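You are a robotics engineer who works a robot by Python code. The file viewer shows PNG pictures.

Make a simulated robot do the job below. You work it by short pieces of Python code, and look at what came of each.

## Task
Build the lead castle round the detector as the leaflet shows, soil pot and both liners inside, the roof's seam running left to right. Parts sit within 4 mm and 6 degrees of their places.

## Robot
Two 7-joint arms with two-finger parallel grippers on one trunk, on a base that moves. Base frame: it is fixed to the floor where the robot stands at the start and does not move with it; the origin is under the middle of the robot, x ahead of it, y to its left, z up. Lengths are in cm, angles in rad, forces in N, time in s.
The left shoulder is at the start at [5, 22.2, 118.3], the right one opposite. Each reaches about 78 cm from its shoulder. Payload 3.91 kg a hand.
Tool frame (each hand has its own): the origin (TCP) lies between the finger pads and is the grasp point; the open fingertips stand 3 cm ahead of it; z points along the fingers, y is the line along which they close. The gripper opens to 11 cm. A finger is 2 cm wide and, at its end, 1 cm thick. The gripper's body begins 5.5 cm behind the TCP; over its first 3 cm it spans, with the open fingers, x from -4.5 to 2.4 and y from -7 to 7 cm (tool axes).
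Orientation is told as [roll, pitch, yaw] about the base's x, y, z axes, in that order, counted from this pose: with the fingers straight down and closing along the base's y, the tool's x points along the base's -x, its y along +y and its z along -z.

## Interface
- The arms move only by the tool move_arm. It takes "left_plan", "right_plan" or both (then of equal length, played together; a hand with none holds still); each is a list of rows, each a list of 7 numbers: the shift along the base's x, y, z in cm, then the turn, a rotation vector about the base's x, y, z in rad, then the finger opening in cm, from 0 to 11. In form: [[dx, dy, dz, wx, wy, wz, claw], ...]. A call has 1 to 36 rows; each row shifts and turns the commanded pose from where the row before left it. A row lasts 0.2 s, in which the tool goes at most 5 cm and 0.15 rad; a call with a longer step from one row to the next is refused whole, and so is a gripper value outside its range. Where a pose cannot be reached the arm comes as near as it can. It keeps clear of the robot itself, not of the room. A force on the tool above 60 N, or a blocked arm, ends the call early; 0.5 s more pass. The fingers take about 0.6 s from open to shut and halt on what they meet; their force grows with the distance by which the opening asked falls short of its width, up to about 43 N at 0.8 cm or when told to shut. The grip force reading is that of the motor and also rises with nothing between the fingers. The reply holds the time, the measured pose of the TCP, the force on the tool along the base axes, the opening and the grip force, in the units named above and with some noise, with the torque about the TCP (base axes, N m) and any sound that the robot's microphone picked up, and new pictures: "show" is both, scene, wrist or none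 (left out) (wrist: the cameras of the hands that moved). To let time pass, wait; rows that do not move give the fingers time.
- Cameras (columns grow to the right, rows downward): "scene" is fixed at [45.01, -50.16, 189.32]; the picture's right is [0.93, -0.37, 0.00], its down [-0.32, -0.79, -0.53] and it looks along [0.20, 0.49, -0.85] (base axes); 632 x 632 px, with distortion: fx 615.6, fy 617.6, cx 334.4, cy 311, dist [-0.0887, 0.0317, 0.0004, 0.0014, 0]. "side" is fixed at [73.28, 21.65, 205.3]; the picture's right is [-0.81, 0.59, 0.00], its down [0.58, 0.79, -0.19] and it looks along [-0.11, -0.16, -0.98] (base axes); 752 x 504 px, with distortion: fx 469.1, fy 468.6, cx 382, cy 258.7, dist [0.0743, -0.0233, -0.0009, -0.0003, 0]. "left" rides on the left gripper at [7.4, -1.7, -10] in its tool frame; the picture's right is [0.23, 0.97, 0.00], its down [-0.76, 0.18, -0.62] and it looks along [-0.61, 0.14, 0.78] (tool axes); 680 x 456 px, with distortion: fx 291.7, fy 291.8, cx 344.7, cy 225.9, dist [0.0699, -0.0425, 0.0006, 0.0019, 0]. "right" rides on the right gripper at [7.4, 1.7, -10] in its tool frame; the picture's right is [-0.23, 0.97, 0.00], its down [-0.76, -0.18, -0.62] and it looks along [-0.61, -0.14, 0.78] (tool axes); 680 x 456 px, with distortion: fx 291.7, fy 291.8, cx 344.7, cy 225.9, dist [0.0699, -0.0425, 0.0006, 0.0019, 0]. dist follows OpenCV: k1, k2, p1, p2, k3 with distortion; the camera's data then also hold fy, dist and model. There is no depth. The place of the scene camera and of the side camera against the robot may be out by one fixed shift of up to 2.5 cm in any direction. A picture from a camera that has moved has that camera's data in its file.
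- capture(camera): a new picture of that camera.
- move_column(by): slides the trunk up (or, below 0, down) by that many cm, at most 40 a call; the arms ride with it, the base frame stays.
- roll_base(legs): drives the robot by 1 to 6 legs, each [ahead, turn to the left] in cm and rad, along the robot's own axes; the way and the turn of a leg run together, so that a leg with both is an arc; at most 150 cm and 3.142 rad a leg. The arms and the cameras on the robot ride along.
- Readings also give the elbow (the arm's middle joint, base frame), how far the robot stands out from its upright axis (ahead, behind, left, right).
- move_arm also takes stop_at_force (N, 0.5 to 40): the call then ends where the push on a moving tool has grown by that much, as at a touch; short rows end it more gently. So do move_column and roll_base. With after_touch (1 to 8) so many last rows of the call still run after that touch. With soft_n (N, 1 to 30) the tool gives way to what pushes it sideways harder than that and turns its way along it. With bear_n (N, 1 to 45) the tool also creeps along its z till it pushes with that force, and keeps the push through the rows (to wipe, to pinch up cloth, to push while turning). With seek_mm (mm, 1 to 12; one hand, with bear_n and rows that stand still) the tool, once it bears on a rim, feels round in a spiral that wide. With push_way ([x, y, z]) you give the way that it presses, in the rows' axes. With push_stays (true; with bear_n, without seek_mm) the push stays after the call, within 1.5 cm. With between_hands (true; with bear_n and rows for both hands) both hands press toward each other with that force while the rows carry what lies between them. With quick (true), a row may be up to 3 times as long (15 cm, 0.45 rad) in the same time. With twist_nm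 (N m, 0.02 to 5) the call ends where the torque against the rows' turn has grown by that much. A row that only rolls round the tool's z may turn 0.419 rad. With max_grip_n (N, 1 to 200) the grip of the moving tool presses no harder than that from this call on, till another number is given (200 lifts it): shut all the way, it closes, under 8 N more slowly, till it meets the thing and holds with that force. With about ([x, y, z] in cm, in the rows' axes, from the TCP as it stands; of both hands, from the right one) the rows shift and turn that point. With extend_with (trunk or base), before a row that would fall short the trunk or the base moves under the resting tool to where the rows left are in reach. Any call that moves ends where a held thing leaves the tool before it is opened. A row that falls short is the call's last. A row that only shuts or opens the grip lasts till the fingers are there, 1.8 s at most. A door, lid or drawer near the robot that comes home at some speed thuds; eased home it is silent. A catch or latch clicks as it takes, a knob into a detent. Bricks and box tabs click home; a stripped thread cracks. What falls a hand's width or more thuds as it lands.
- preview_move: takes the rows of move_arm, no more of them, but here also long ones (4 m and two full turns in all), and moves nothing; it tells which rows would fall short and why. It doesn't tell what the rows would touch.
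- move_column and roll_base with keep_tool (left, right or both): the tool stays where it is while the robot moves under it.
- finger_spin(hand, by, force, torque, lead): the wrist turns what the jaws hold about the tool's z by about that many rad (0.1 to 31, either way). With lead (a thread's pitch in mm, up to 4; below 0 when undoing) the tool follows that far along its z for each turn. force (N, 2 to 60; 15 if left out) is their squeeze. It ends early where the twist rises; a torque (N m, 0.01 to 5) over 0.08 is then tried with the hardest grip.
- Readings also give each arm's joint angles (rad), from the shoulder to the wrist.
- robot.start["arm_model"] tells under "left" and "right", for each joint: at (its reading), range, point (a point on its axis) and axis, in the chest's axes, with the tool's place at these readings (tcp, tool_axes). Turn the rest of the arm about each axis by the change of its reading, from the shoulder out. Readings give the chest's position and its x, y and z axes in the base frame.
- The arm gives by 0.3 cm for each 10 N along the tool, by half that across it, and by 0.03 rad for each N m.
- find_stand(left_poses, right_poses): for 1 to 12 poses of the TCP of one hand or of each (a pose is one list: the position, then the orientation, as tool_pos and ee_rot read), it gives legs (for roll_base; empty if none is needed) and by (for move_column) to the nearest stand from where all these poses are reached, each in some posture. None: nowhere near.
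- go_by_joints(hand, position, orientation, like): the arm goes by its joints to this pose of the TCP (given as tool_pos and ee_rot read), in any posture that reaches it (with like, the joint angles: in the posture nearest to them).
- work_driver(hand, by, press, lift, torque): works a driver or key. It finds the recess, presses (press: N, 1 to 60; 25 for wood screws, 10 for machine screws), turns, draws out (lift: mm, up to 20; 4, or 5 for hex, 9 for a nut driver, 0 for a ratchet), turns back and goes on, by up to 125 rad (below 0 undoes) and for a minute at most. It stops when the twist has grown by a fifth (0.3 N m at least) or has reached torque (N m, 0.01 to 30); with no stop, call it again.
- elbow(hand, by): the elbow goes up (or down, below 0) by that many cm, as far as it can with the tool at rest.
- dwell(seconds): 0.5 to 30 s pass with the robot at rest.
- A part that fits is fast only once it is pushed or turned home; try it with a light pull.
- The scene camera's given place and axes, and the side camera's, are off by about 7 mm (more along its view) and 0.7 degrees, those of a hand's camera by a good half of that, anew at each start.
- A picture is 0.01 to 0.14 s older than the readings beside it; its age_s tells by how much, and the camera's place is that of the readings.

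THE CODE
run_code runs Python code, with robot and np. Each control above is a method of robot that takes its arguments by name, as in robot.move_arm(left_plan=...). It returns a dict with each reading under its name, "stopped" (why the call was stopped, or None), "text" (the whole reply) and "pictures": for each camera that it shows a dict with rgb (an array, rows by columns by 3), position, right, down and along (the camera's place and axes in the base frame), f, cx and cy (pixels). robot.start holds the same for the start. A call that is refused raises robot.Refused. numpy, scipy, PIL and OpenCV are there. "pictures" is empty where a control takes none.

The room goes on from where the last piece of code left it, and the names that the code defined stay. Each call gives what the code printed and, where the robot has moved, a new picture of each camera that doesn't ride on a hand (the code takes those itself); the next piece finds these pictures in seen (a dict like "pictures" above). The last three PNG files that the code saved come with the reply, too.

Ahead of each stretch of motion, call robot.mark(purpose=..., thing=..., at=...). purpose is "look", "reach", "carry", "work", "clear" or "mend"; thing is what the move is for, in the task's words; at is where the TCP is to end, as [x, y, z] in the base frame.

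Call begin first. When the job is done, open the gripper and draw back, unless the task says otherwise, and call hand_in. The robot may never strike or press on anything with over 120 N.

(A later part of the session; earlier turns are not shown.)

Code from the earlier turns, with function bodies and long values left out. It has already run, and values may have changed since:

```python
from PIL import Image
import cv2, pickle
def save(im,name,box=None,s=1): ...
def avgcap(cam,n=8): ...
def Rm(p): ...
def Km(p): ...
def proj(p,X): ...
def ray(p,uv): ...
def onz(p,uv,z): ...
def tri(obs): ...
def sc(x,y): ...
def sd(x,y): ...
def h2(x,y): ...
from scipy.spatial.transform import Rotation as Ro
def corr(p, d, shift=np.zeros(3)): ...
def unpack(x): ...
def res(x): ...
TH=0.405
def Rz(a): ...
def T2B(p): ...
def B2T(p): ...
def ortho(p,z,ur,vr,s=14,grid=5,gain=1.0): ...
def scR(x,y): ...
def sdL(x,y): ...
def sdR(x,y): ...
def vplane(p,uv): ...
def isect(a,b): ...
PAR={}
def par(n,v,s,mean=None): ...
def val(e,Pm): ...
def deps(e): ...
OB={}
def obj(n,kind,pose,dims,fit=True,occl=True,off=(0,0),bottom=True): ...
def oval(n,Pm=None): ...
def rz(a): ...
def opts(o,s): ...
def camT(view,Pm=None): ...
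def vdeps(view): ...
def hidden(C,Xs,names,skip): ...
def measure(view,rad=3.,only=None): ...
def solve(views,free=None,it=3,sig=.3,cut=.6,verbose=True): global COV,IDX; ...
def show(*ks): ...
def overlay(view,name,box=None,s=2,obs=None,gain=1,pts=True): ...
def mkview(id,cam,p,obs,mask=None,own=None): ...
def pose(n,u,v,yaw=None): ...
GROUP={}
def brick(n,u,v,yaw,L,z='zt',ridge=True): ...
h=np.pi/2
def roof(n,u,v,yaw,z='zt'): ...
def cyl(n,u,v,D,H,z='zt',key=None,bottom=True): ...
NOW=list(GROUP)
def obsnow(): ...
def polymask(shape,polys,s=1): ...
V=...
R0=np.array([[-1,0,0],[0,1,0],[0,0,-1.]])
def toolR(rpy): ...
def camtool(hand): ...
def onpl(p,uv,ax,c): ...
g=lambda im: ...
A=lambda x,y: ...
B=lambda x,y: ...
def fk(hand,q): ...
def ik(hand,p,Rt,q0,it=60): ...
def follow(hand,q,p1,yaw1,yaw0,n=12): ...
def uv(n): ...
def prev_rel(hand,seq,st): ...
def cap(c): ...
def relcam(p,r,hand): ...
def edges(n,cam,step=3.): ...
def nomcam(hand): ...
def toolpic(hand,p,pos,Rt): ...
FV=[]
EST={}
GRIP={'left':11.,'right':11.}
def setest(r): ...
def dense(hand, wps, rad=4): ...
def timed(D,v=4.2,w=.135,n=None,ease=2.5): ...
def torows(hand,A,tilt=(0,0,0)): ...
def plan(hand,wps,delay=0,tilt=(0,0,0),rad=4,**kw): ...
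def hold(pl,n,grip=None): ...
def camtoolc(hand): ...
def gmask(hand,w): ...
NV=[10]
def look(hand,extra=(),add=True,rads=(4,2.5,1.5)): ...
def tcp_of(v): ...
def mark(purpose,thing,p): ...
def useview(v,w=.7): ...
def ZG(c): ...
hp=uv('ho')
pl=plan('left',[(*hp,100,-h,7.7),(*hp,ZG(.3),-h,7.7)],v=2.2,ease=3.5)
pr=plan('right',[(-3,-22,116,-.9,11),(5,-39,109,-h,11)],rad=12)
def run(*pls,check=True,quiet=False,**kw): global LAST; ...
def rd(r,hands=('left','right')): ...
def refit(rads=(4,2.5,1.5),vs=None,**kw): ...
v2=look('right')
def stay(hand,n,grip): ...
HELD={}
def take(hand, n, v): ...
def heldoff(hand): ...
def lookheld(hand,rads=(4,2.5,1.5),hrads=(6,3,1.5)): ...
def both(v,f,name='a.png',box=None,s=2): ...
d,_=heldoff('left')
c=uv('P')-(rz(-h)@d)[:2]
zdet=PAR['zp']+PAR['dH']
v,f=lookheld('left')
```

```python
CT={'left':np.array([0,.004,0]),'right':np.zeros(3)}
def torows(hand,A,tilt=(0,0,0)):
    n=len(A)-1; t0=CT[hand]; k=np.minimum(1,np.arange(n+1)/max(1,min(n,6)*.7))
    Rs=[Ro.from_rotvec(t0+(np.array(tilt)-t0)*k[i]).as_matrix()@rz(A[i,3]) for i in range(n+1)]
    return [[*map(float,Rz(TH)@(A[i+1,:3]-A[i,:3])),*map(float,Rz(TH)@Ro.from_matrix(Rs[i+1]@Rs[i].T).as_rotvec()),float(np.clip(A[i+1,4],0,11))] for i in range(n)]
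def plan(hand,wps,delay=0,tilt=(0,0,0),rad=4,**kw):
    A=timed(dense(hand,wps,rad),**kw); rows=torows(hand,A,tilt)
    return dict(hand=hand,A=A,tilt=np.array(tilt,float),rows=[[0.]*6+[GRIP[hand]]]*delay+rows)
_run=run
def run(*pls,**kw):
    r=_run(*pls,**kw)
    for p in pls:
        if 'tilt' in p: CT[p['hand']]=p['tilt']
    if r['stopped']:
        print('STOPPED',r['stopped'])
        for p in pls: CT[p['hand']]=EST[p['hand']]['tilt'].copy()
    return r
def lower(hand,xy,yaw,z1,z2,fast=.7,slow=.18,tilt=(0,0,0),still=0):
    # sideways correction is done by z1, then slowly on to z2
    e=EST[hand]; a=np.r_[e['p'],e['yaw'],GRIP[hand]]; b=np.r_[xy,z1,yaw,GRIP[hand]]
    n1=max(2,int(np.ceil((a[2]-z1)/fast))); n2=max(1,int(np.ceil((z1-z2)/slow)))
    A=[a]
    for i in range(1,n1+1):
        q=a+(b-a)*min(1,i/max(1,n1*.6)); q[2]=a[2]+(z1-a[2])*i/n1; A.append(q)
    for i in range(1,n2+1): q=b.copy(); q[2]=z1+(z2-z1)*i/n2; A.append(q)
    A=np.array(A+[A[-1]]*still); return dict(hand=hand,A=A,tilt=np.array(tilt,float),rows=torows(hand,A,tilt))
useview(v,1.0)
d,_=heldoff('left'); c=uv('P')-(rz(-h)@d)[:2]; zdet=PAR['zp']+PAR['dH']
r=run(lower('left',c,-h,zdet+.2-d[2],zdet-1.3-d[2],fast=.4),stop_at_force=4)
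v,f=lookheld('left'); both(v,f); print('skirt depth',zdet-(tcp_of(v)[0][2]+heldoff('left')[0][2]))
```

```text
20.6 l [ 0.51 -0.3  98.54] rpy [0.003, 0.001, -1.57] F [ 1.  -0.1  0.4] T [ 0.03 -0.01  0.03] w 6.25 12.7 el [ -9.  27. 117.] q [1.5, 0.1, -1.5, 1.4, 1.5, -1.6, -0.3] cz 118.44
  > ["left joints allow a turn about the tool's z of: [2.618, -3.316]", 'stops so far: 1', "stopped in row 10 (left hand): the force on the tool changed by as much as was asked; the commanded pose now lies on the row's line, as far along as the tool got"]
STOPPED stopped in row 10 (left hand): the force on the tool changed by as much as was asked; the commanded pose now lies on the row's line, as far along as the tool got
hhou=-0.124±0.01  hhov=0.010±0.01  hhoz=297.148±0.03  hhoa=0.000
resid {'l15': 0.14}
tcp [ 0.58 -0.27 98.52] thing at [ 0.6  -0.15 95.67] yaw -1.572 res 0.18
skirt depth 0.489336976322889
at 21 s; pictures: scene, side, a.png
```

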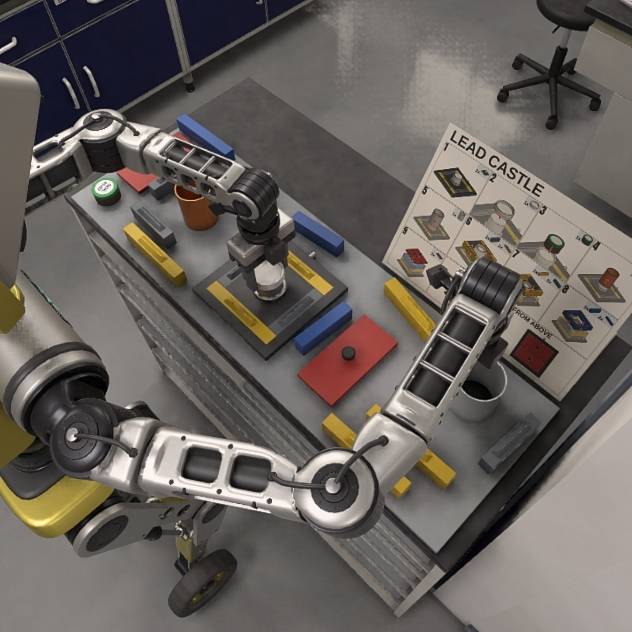

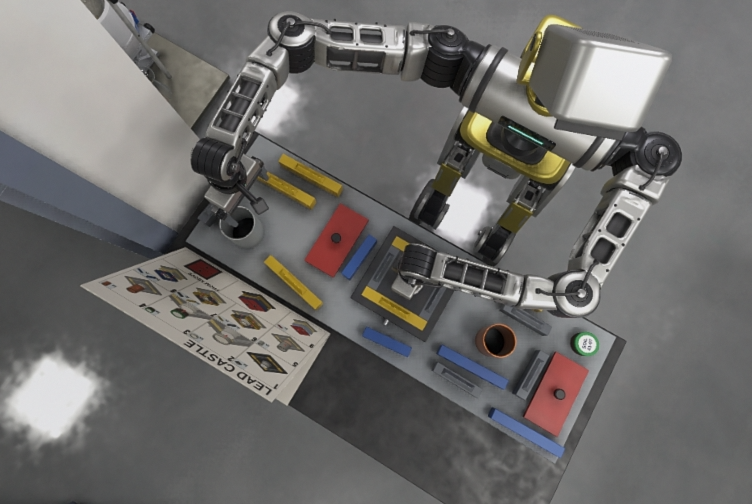

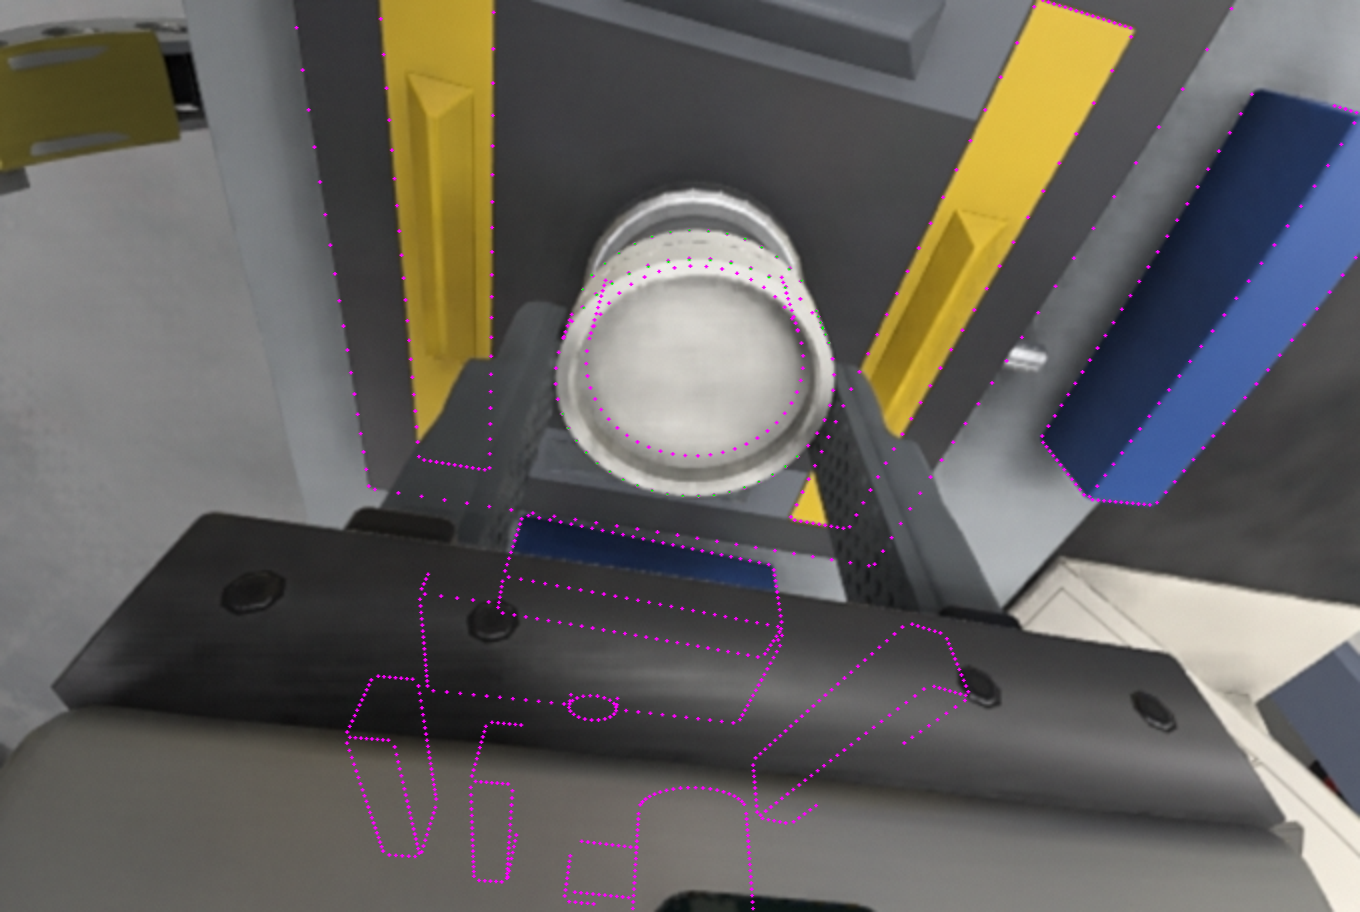

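```python
def pre(pl,grip,n=1):
    pl['rows']=[[0.]*6+[grip]]*n+pl['rows']; return pl
def placed(hand,v,z=None,zs=.3):
    n=HELD.pop(hand); k='h'+n; p,Rt=tcp_of(v); Rl=Rt@R0.T
    d=np.array([PAR[k+'u'],PAR[k+'v'],PAR[k+'z']-300]); q=p+Rl@d; y=np.arctan2(Rl[1,0],Rl[0,0])+PAR[k+'a']; m='p'+n
    par(m+'u',q[0],.5);par(m+'v',q[1],.5);par(m+'a',y,.1);par(m+'z',q[2] if z is None else z,zs); grp=[]
    for g in GROUP[n]:
        dz=oval(g)[2]-oval(n)[2]
        obj('p'+g,OB[g]['kind'],[m+'u',m+'v',{m+'z':1,'1':dz},m+'a' if OB[g]['kind']=='box' else 0],OB[g]['e'][4:7],fit=OB[g]['fit'],bottom=OB[g]['bottom']); grp.append('p'+g)
    GROUP[m]=grp; NOW.append(m); return m
def release(hand,w,z,xy=None,yaw=None,v=3,w2=None):
    e=EST[hand]; GRIP[hand]=w
    wps=[(*e['p'][:2],z,e['yaw'],w)] if xy is None else [(*e['p'][:2],z,e['yaw'],w,2),(*xy,e['yaw'] if yaw is None else yaw,w2 or w)]
    return pre(plan(hand,wps,v=v),w)
def rel(m):
    print(m,'du %.2f dv %.2f z-zp %.2f a %.3f'%(PAR[m+'u']-PAR['Pu'],PAR[m+'v']-PAR['Pv'],PAR[m+'z']-PAR['zp'],PAR[m+'a']))
useview(v); placed('left',v)
mark('clear','pot holder',[.6,3,104.5])
r=run(release('left',7.6,103,xy=(.3,3,104.5)))
v=look('left'); refit(vs=[v]); rel('pho'); overlay(v,'a.png',(200,60,480,280),4)
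```

```text
22.6 l [  0.29   3.09 104.43] rpy [0.001, -0.001, -1.573] F [ 0.3  0.1 -0.4] T [ 0.01 -0.01 -0.03] w 7.56 0.0 el [ -9.  30. 120.] q [1.6, 0.2, -1.4, 1.5, 1.6, -1.7, -0.3] cz 118.44
  > ["left joints allow a turn about the tool's z of: [2.618, -3.316]", 'stops so far: 1']
resid {'l16': 0.16}
pho du -0.03 dv 0.09 z-zp 4.02 a -1.572
at 23 s; pictures: scene, side, a.png
```

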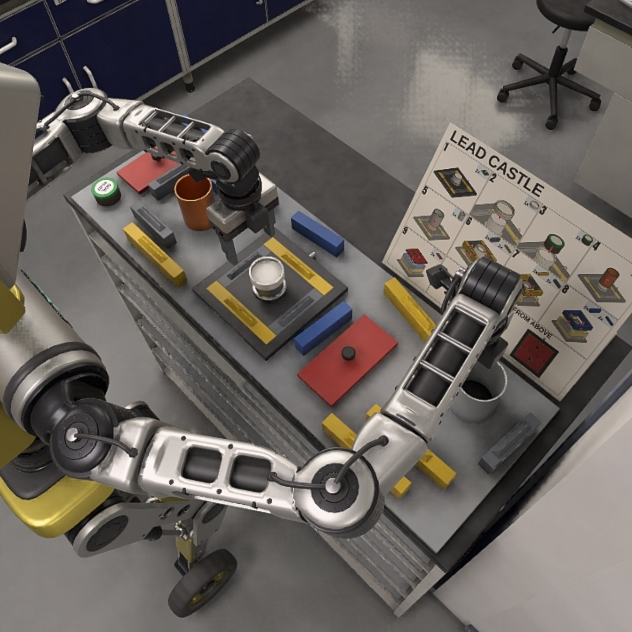

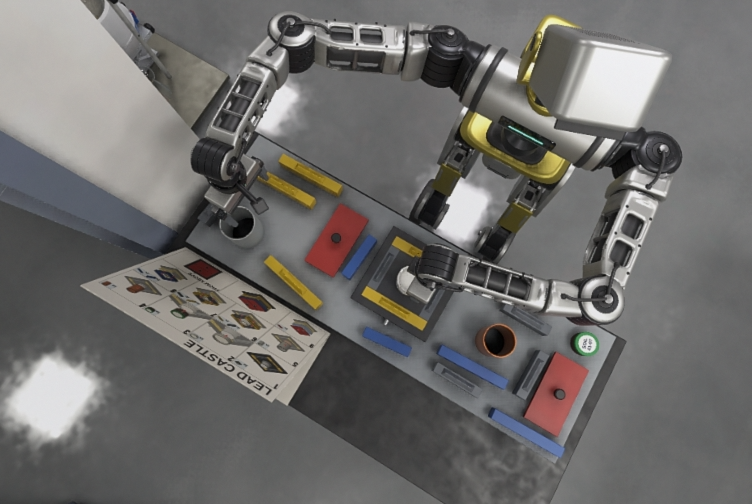

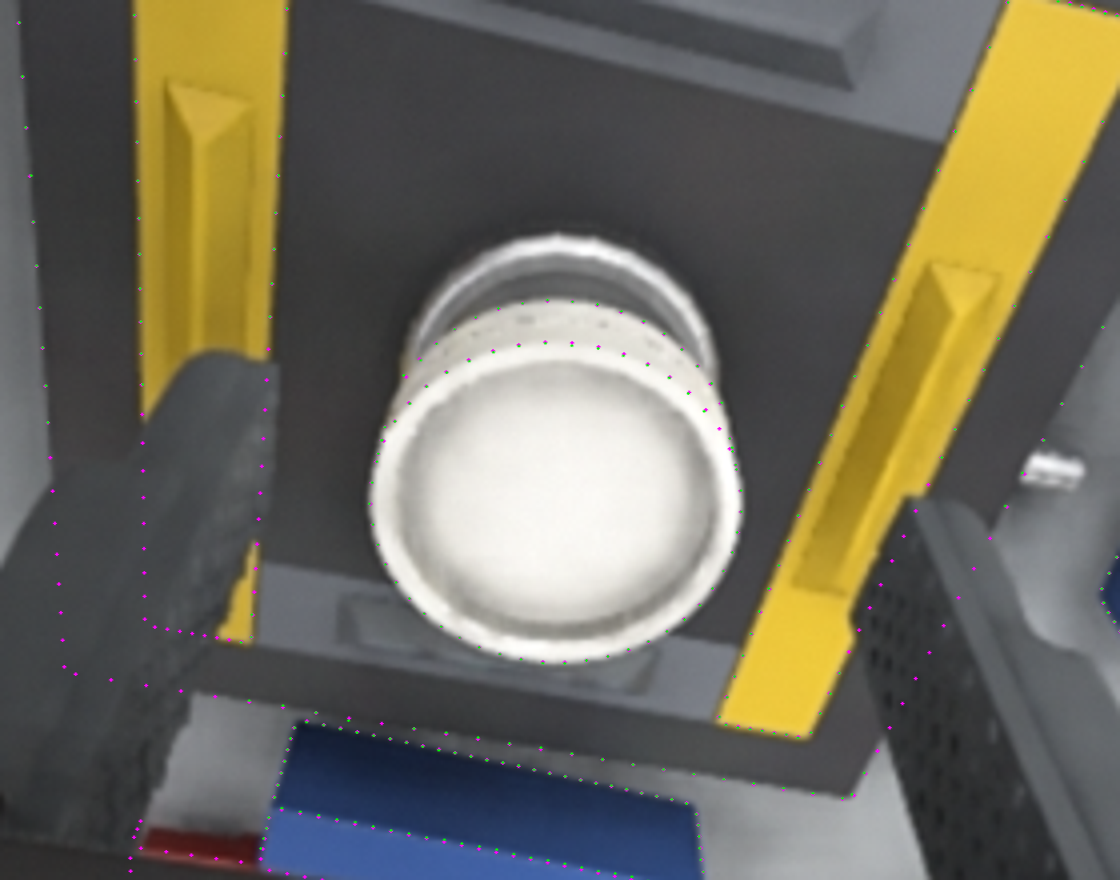

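```python
useview(v); pp=uv('pot'); print(pp,uv('R1'))
mark('reach','soil pot',np.r_[pp,ZG(1.1)])
r=run(plan('left',[(-4,22,105,-1.1,7,10),(*pp,103,-.6,6.8,5),(*pp,ZG(1.1),-.6,6.8)],ease=3.5))
v=look('left'); refit(vs=[v]); show('potu','potv','potD','potH'); print(tcp_of(v)[0]); overlay(v,'a.png',s=1.5)
```

```text
[-7.65 42.46] [ 5.59 41.91]
26.6 l [-7.69 42.47 93.91] rpy [-0.006, 0.001, -0.601] F [ 0.4 -1.1  0.7] T [ 0.03 -0.   -0.04] w 6.93 0.0 el [-32.  56. 117.] q [1.3, 1.4, -1.5, 2.0, 1.5, -1.4, -0.0] cz 118.73
  > ["left joints allow a turn about the tool's z of: [2.967, -2.967]", 'stops so far: 1']
resid {'l17': 0.36}
potu=-7.638±0.03  potv=42.437±0.04  potD=5.386±0.01  potH=3.083±0.02
[-7.82 42.44 94.04]
at 27 s; pictures: scene, side, a.png
```

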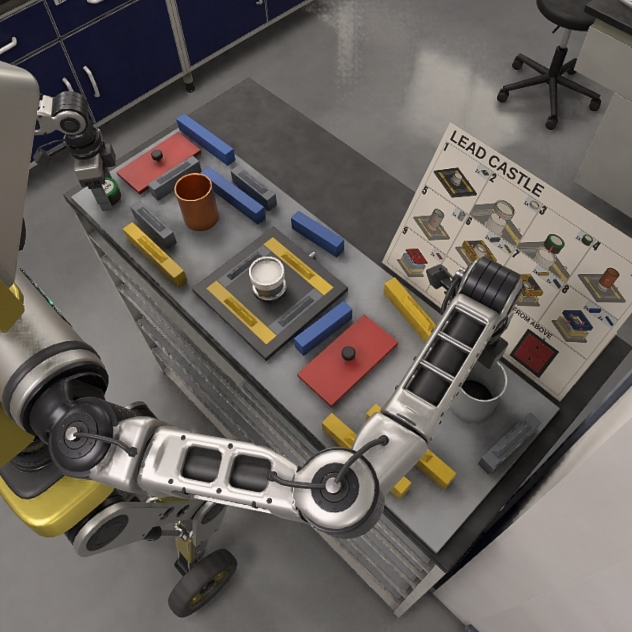

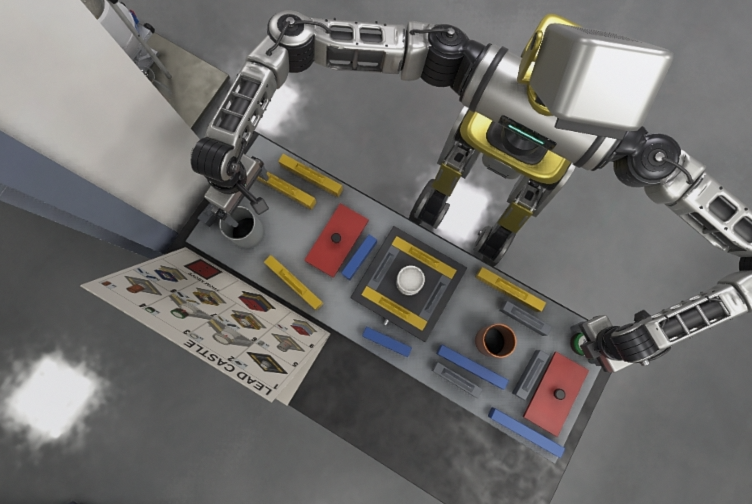

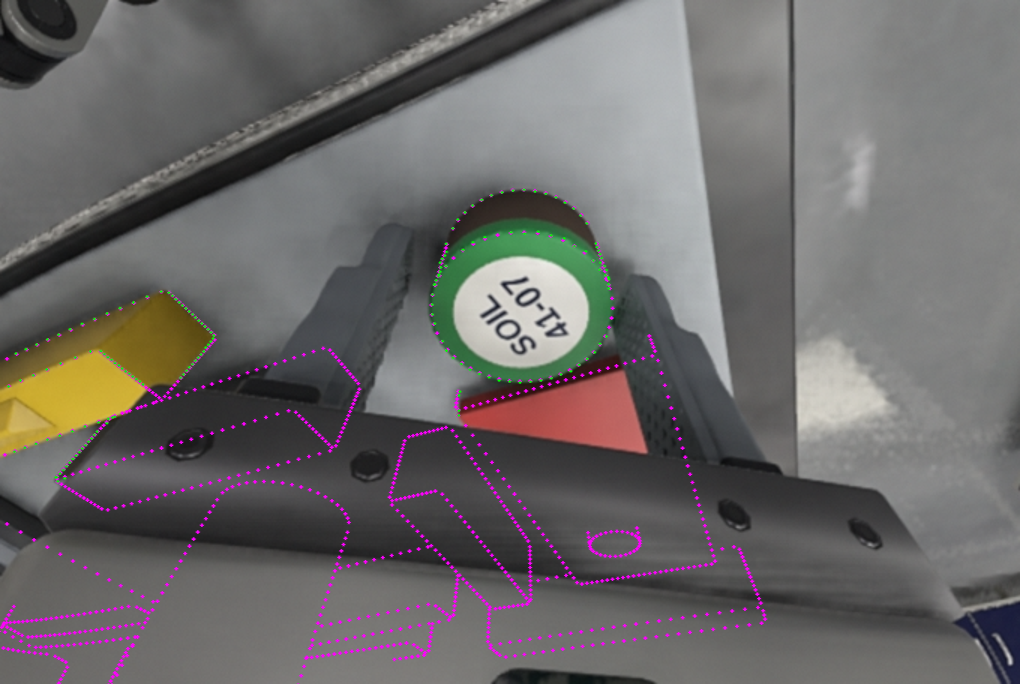

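```python
useview(v); take('left','pot',v)
r=run(stay('left',1,0),max_grip_n=16)
d,_=heldoff('left'); d[1]=0; yw=-.6; c=uv('pho')-(rz(yw)@d)[:2]; zh=PAR['phoz']+PAR['hoH']
mark('carry','soil pot',[*c,100.4])
r=run(plan('left',[(*EST['left']['p'][:2],105.5,yw,0,6),(*c,105,yw,0,3),(*c,zh+1.0-d[2],yw,0)],ease=3.5))
v,f=lookheld('left'); rel('pho'); print('target',uv('pho'),zh); both(v,f,s=1.5)
```

```text
in hand [ 0.15  0.09 -3.65] 0.598
28.3 l [-7.73 42.38 94.08] rpy [-0.006, 0.001, -0.601] F [-0.2 -0.2 -0.1] T [-0.01 -0.01  0.  ] w 5.42 12.4 el [-32.  56. 117.] q [1.3, 1.4, -1.5, 2.0, 1.5, -1.4, -0.0] cz 118.73
  > ["left joints allow a turn about the tool's z of: [2.967, -2.967]", 'stops so far: 1']
32.1 l [  0.43   0.03 101.83] rpy [-0.006, -0.001, -0.601] F [-0.7  0.3 -0.6] T [-0.03 -0.01  0.01] w 5.42 12.9 el [ -9.  27. 119.] q [1.6, 0.1, -1.5, 1.4, 1.6, -1.7, 0.7] cz 118.05
  > ["left joints allow a turn about the tool's z of: [3.665, -2.269]", 'stops so far: 1']
hpotu=0.157±0.02  hpotv=0.031±0.01  hpotz=296.349±0.03  hpota=0.000
resid {'l18': 0.2}
tcp [  0.47  -0.04 101.93] thing at [ 0.61 -0.13 98.28] yaw -0.599 res 0.18
pho du -0.03 dv 0.08 z-zp 4.00 a -1.572
target [ 0.59 -0.14] 97.34824419172861
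at 32 s; pictures: scene, side, a.png
```

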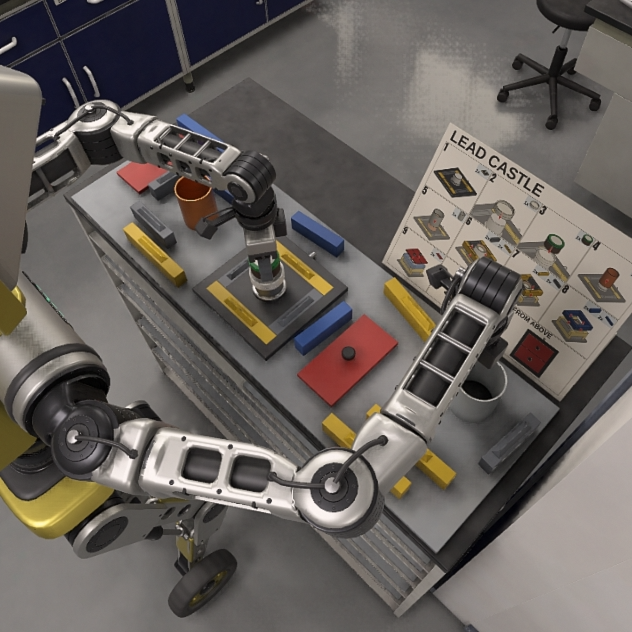

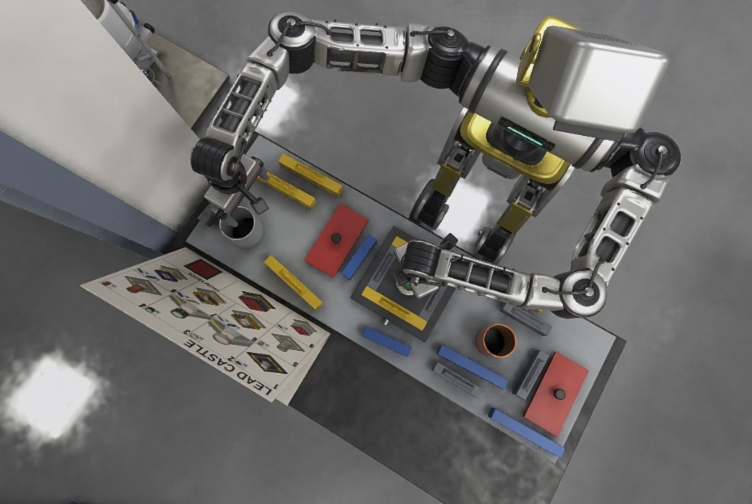

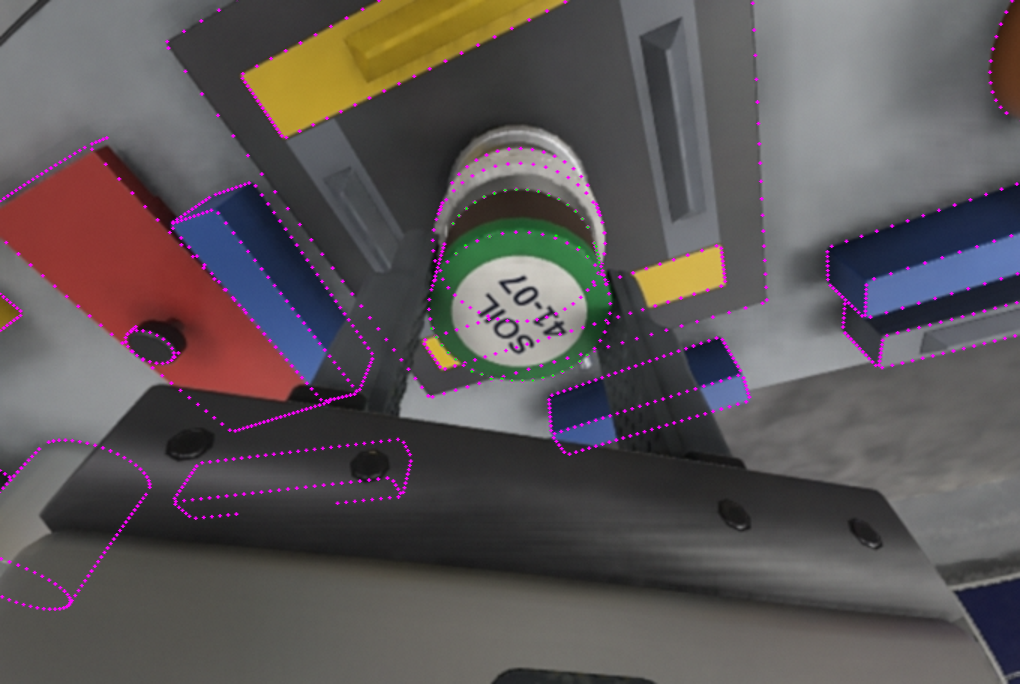

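```python
def aim(hand,v,xy,yaw=None):
    # TCP place that brings the held thing to xy (and its yaw to yaw, mod pi)
    p,Rt=tcp_of(v); Rl=Rt@R0.T; d,a=heldoff(hand); e=EST[hand]; e['p']=p.copy()
    y0=np.arctan2(Rl[1,0],Rl[0,0]); dy=0 if yaw is None else (yaw-(y0+a)+h)%np.pi-h
    return np.array(xy)-(rz(dy)@Rl@d)[:2], e['yaw']+dy
c,yw=aim('left',v,uv('pho')); d,_=heldoff('left')
r=run(lower('left',c,yw,zh+.15-d[2],zh-1.1-d[2],fast=.4),stop_at_force=4)
v,f=lookheld('left'); both(v,f,s=3,box=(220,60,480,280)); print('depth in holder',zh-(tcp_of(v)[0][2]+heldoff('left')[0][2]))
```

```text
34.5 l [  0.35   0.07 100.36] rpy [-0.006, -0.001, -0.601] F [-0.  -0.1 -0.2] T [-0.02 -0.01 -0.02] w 5.42 12.9 el [ -9.  28. 118.] q [1.6, 0.1, -1.5, 1.4, 1.5, -1.6, 0.7] cz 118.04
  > ["left joints allow a turn about the tool's z of: [3.665, -2.269]", 'stops so far: 1', "stopped in row 9 (left hand): the force on the tool changed by as much as was asked; the commanded pose now lies on the row's line, as far along as the tool got"]
STOPPED stopped in row 9 (left hand): the force on the tool changed by as much as was asked; the commanded pose now lies on the row's line, as far along as the tool got
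hpotu=0.073±0.02  hpotv=0.115±0.01  hpotz=296.463±0.04  hpota=0.000
resid {'l19': 0.19}
tcp [  0.4   -0.04 100.32] thing at [ 0.51 -0.01 96.78] yaw -0.599 res 0.70
depth in holder 0.5681771220859986
at 34 s; pictures: scene, side, a.png
```

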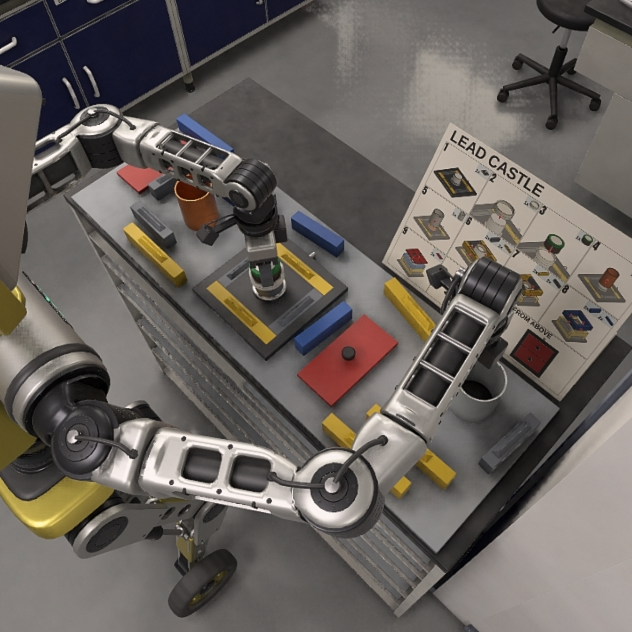

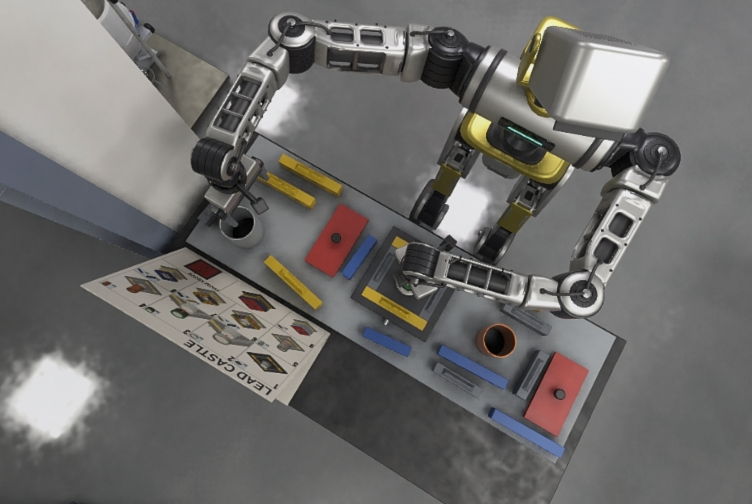

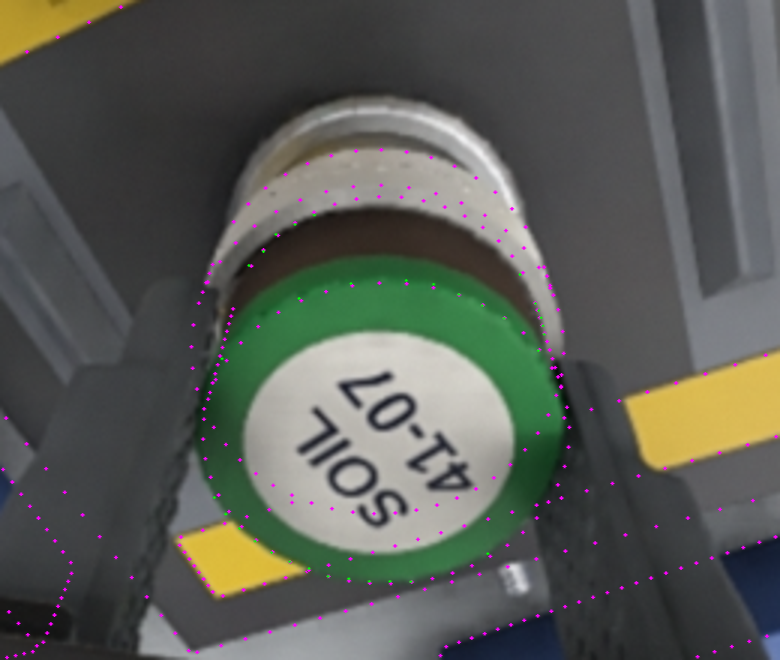

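```python
PAR['hpotu'],PAR['hpotv'],PAR['hpotz']=.157,.03,296.35
useview(v); placed('left',v)
mark('clear','soil pot',[0,3,106])
r=run(release('left',6.9,104.5,xy=(.7,3,106)))
v=look('left'); refit(vs=[v]); rel('pho'); rel('ppot'); overlay(v,'a.png',(200,60,480,280),3.5)
useview(v); pp=uv('cu'); zt_=PAR['zt']+PAR['cuH']
mark('reach','copper liner',[*pp,zt_-.6])
r=run(plan('left',[(*pp,106,0,9,4),(*pp,zt_-.6,0,9)],ease=3.5))
v=look('left'); refit(vs=[v]); show('cuu','cuv','cuD','cuH'); print(tcp_of(v)[0]); overlay(v,'b.png',s=1.5)
```

```text
36.3 l [  0.62   3.06 106.06] rpy [0.0, -0.001, -0.599] F [-0.4 -0.2 -0.2] T [ 0.01 -0.    0.03] w 6.9 0.0 el [ -8.  30. 120.] q [1.6, 0.1, -1.4, 1.4, 1.6, -1.7, 0.7] cz 118.05
  > ["left joints allow a turn about the tool's z of: [3.665, -2.269]", 'stops so far: 1']
resid {'l20': 0.17}
pho du -0.04 dv 0.06 z-zp 3.96 a -1.572
ppot du -0.17 dv 0.21 z-zp 5.15 a -0.599
38.8 l [ 3.05 23.53 98.76] rpy [0.005, 0.005, 0.0] F [ 0.5 -0.6  0.5] T [-0.01  0.   -0.03] w 9.05 0.0 el [-15.  46. 116.] q [1.5, 0.7, -1.5, 1.7, 1.5, -1.6, 1.0] cz 118.42
  > ["left joints allow a turn about the tool's z of: [3.84, -1.92]", 'stops so far: 1']
resid {'l21': 0.23}
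cuu=2.880±0.03  cuv=23.565±0.02  cuD=7.236±0.01  cuH=9.145±0.01
[ 3.02 23.48 98.76]
at 39 s; pictures: scene, side, a.png, b.png
```

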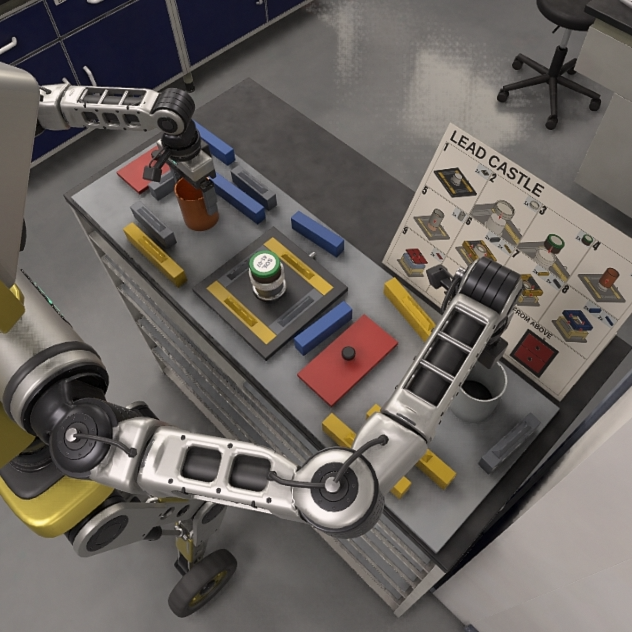

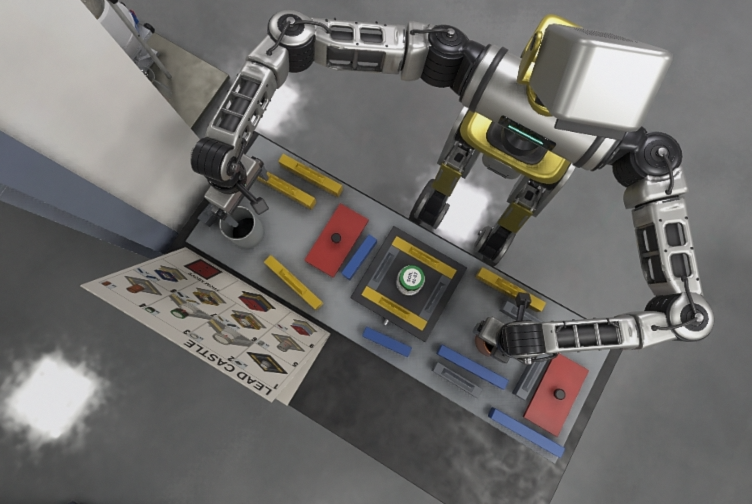

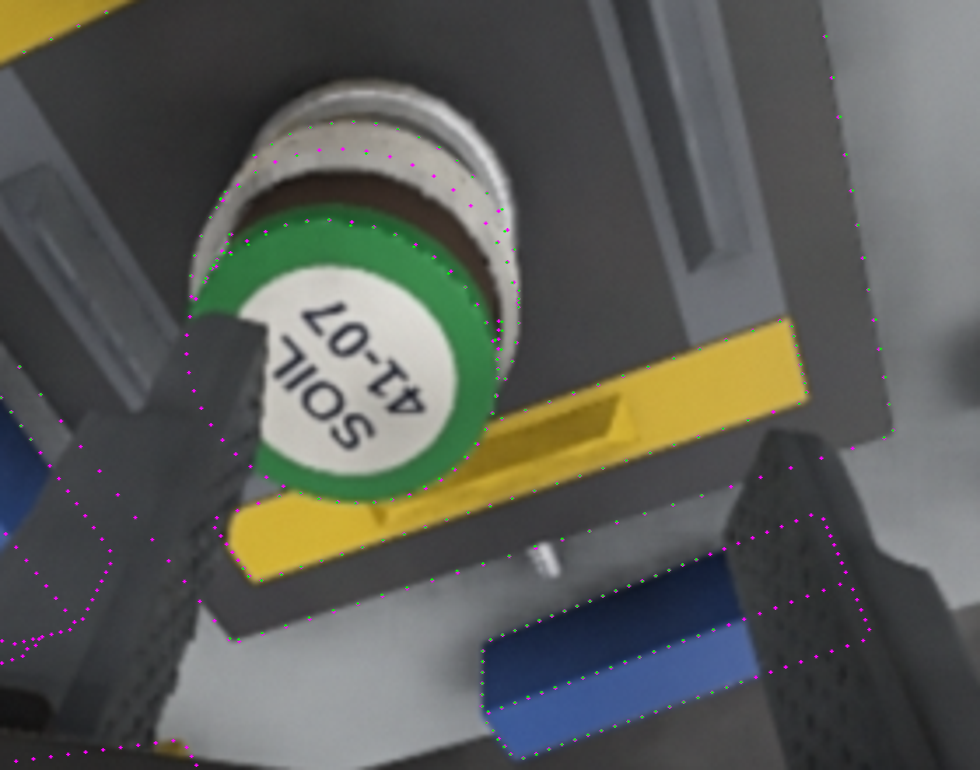

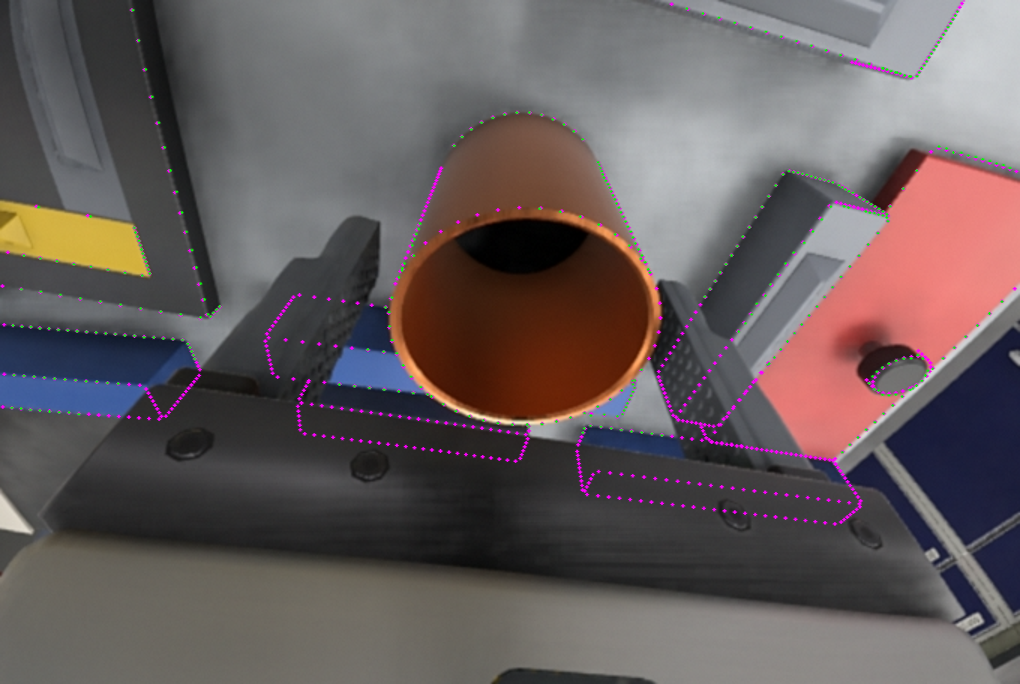

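```python
def armmask(cam,r,hands=('left','right')):
    # rough mask of both arms in a fixed camera
    m=np.zeros(cam['rgb'].shape[:2],'uint8'); ch=np.array(r['chest position']); Rc=np.array(r['chest axes']).T
    for hd in hands:
        x,R,P_,_=fk(hd,r[hd+'_joint angles']); W=lambda p:B2T(Rc@p+ch)
        w=r[hd+'_grip_width']
        segs=[(P_[1],P_[3],7),(P_[3],P_[5],6),(P_[5],x-R[:,2]*10,5),(x+R@[-.5,5,-9],x+R@[-.5,-5,-9],4),(x+R@[7.5,0,-11],x+R@[2,0,-13],3.2)]
        segs+=[(x+R@[0,s*(w/2+.6),-6],x+R@[0,s*(w/2+.6),2],1.4) for s in(1,-1)]
        for a,b,rad in segs:
            for t in np.linspace(0,1,14):
                X=W(a+(b-a)*t); dz=(X-cam['position'])@cam['along']; c=proj(cam,X)
                cv2.circle(m,(int(c[0]),int(c[1])),int(rad*cam['f']/dz),1,-1)
    return m>0
def lookfixed(rads=(2.5,1.5),nofit=()):
    out=[]
    for c in('scene','side'):
        NV[0]+=1; w=mkview(f'{c[:2]}{NV[0]}',c,cap(c),obsnow()); w['mask']=armmask(camT(w),LAST); w['nofit']=list(nofit); V.append(w); out.append(w)
    refit(vs=out,rads=rads); return out
def cbox(w,r=16,z=96):
    cam=camT(w); c=proj(cam,np.array([PAR['Pu'],PAR['Pv'],z])); k=r*cam['f']/np.linalg.norm(cam['position']-[0,0,z])
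    return (int(c[0]-k),int(c[1]-k),int(c[0]+k),int(c[1]+k))
def showfixed(ws,name='a.png',r=14,z=96,size=700,**kw):
    ims=[]
    for w in ws:
        b=cbox(w,r,z); I=overlay(w,None,b,size/(b[2]-b[0]),gain=1.25,**kw); ims.append(cv2.resize(I,(size,size)))
    save(np.hstack(ims),name)
OB['ppot']['bottom']=False
ws=lookfixed(); refit(vs=ws+[V[-4]],rads=(2,1.5)); rel('pho'); rel('ppot'); show('ppotu','ppotv','ppotz','potH'); showfixed(ws,r=7)
```

```text
resid {'sc22': 0.1, 'si23': 0.15}
resid {'sc22': 0.1, 'si23': 0.15, 'l20': 0.18}
pho du -0.04 dv 0.06 z-zp 3.94 a -1.572
ppot du -0.10 dv 0.14 z-zp 4.99 a -0.599
ppotu=0.522±0.03  ppotv=-0.075±0.03  ppotz=96.706±0.14  potH=3.085±0.02
at 39 s; pictures: a.png
```

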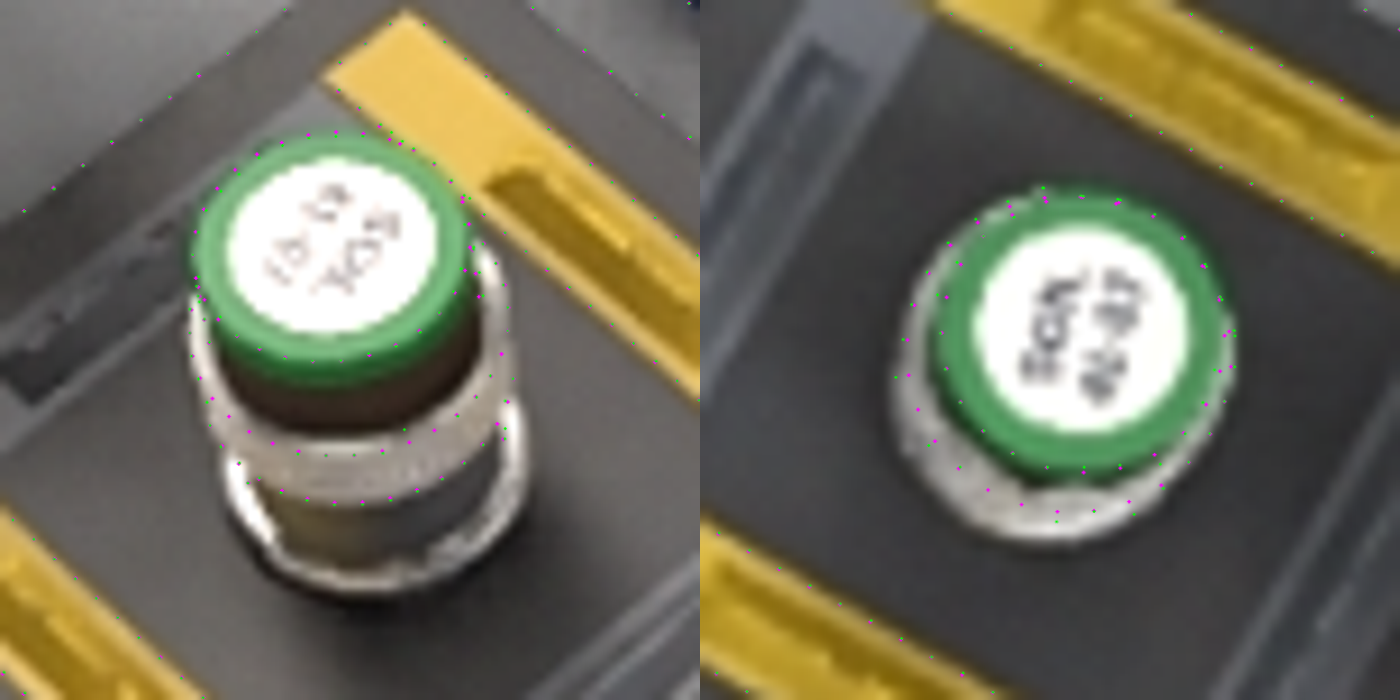

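```python
useview(v); take('left','cu',v)
r=run(stay('left',1,0),max_grip_n=28)
d,_=heldoff('left'); d[1]=0; yw=0; ctr=.5*(uv('P')+uv('pho')); c=ctr-(rz(yw)@d)[:2]; ztop=PAR['ppotz']+PAR['potH']
mark('carry','copper liner',[*c,PAR['zp']-d[2]])
r=run(plan('left',[(*EST['left']['p'][:2],110.5,yw,0,6),(*c,110.8,yw,0,1.5),(*c,ztop+.9-d[2],yw,0)],ease=3.5,v=3.5))
v,f=lookheld('left'); print('target',ctr,ztop); both(v,f,s=3,box=(180,0,500,300))
```

```text
in hand [-0.14  0.09 -8.36] 0.001
39.9 l [ 3.02 23.59 98.76] rpy [0.007, -0.002, -0.003] F [1.7 1.1 0.5] T [ 0.07  0.02 -0.03] w 7.17 26.8 el [-15.  46. 116.] q [1.5, 0.7, -1.5, 1.7, 1.5, -1.6, 1.0] cz 118.42
  > ["left joints allow a turn about the tool's z of: [3.84, -2.094]", 'stops so far: 1']
43.1 l [  0.7   -0.18 109.05] rpy [0.004, 0.0, 0.007] F [ 0.1 -0.4 -4.9] T [ 0.02 -0.01  0.01] w 7.17 26.4 el [ -9.  27. 123.] q [1.7, 0.0, -1.5, 1.3, 1.7, -1.7, 1.3] cz 118.36
  > ["left joints allow a turn about the tool's z of: [4.189, -1.745]", 'stops so far: 1']
hcuu=-0.109±0.01  hcuv=-0.001±0.01  hcuz=291.644±0.02  hcua=0.000
resid {'l24': 0.19}
tcp [  0.66  -0.28 109.09] thing at [  0.56  -0.25 100.73] yaw 0.007 res 0.26
target [ 0.6  -0.18] 99.79086173421288
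at 43 s; pictures: scene, side, a.png
```

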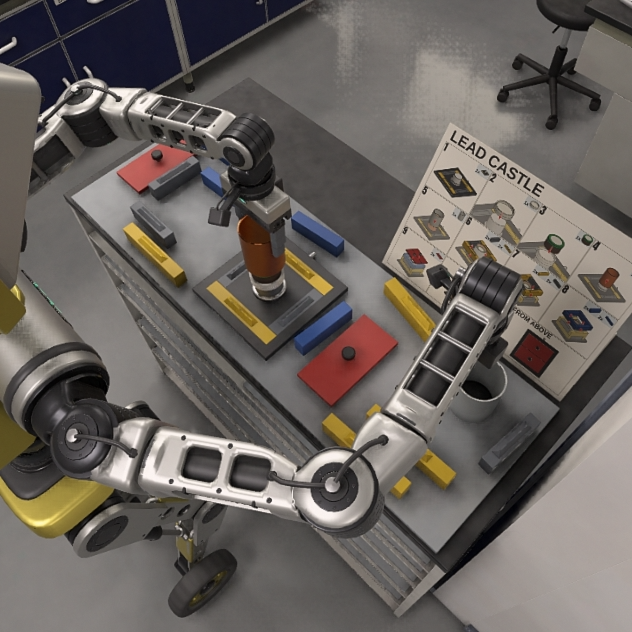

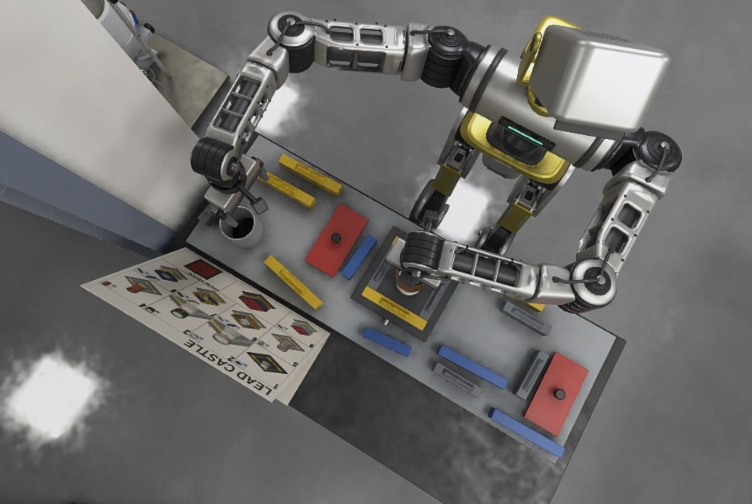

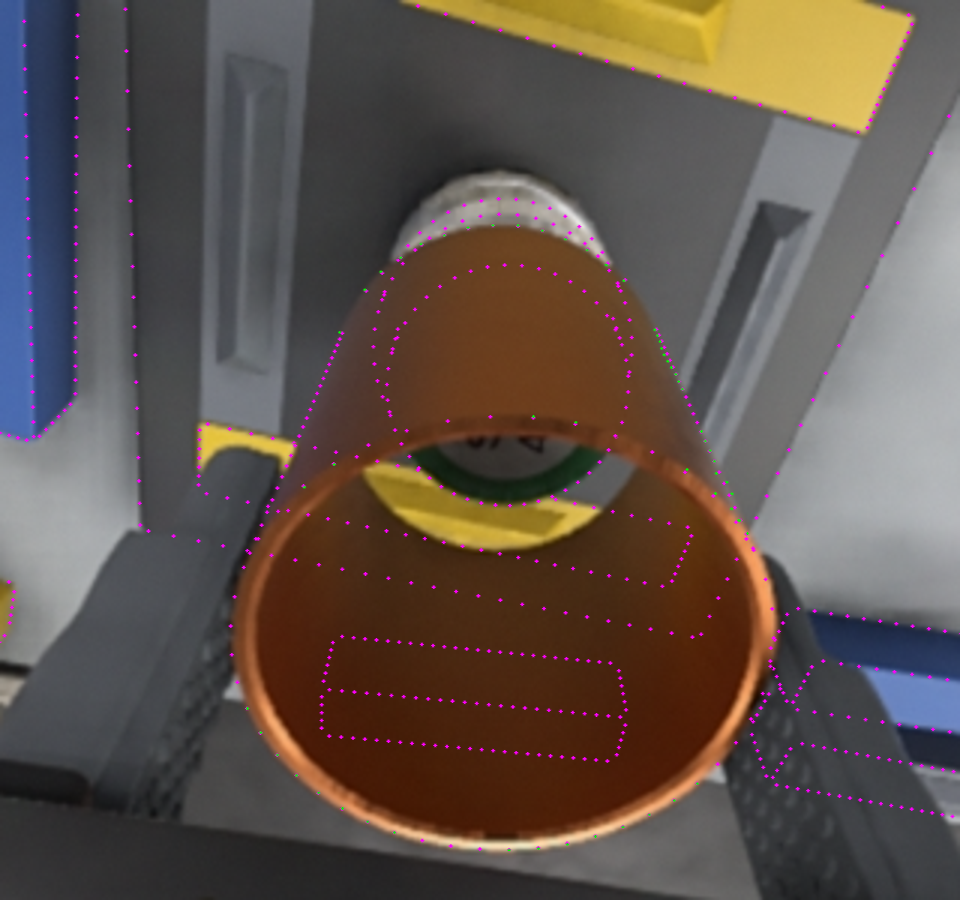

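```python
c,yw=aim('left',v,ctr); d,_=heldoff('left'); zh=PAR['phoz']+PAR['hoH']
r=run(lower('left',c,yw,zh+.7-d[2],zh+.4-d[2],fast=.45,slow=.3),stop_at_force=4)
v,f=lookheld('left'); print('target',ctr)
if not r['stopped']:
    c,yw=aim('left',v,ctr); d,_=heldoff('left')
    pl=lower('left',c,yw,zh-.1-d[2],PAR['zp']+.3-d[2],fast=.17,slow=.36); A=pl['A']
    for i in range(5): A=np.vstack([A,A[-1]-[0,0,.17,0,0]])
    pl['A']=A; pl['rows']=torows('left',A)
    r=run(pl,stop_at_force=5)
    v,f=lookheld('left'); print('bottom over plate',tcp_of(v)[0][2]+heldoff('left')[0][2]-PAR['zp'])
both(v,f,s=3,box=(180,0,500,300))
```

```text
45.0 l [  0.72  -0.09 106.05] rpy [0.004, 0.002, 0.007] F [-0.1  0.1 -4.8] T [0.02 0.02 0.03] w 7.17 26.4 el [ -9.  27. 122.] q [1.7, 0.0, -1.5, 1.3, 1.7, -1.7, 1.3] cz 118.36
  > ["left joints allow a turn about the tool's z of: [4.189, -1.745]", 'stops so far: 1']
hcuu=-0.121±0.01  hcuv=-0.005±0.01  hcuz=291.657±0.02  hcua=0.000
resid {'l25': 0.2}
tcp [  0.74  -0.22 106.09] thing at [ 0.62 -0.19 97.75] yaw 0.006 res 0.35
target [ 0.6  -0.18]
50.0 l [  0.83  -0.03 100.03] rpy [0.004, 0.002, 0.007] F [-0.6 -0.2 -2.1] T [0.03 0.02 0.  ] w 7.17 25.8 el [ -9.  27. 119.] q [1.6, 0.1, -1.6, 1.4, 1.6, -1.6, 1.3] cz 118.87
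  > ["left joints allow a turn about the tool's z of: [4.189, -1.571]", 'stops so far: 1', "stopped in row 22 (left hand): the force on the tool changed by as much as was asked; the commanded pose now lies on the row's line, as far along as the tool got"]
STOPPED stopped in row 22 (left hand): the force on the tool changed by as much as was asked; the commanded pose now lies on the row's line, as far along as the tool got
hcuu=-0.109±0.02  hcuv=0.010±0.02  hcuz=291.648±0.02  hcua=0.000
resid {'l26': 0.22}
tcp [  0.74  -0.12 100.15] thing at [ 0.62 -0.09 91.8 ] yaw 0.007 res 0.25
bottom over plate 0.07386308905032024
at 50 s; pictures: scene, side, a.png
```

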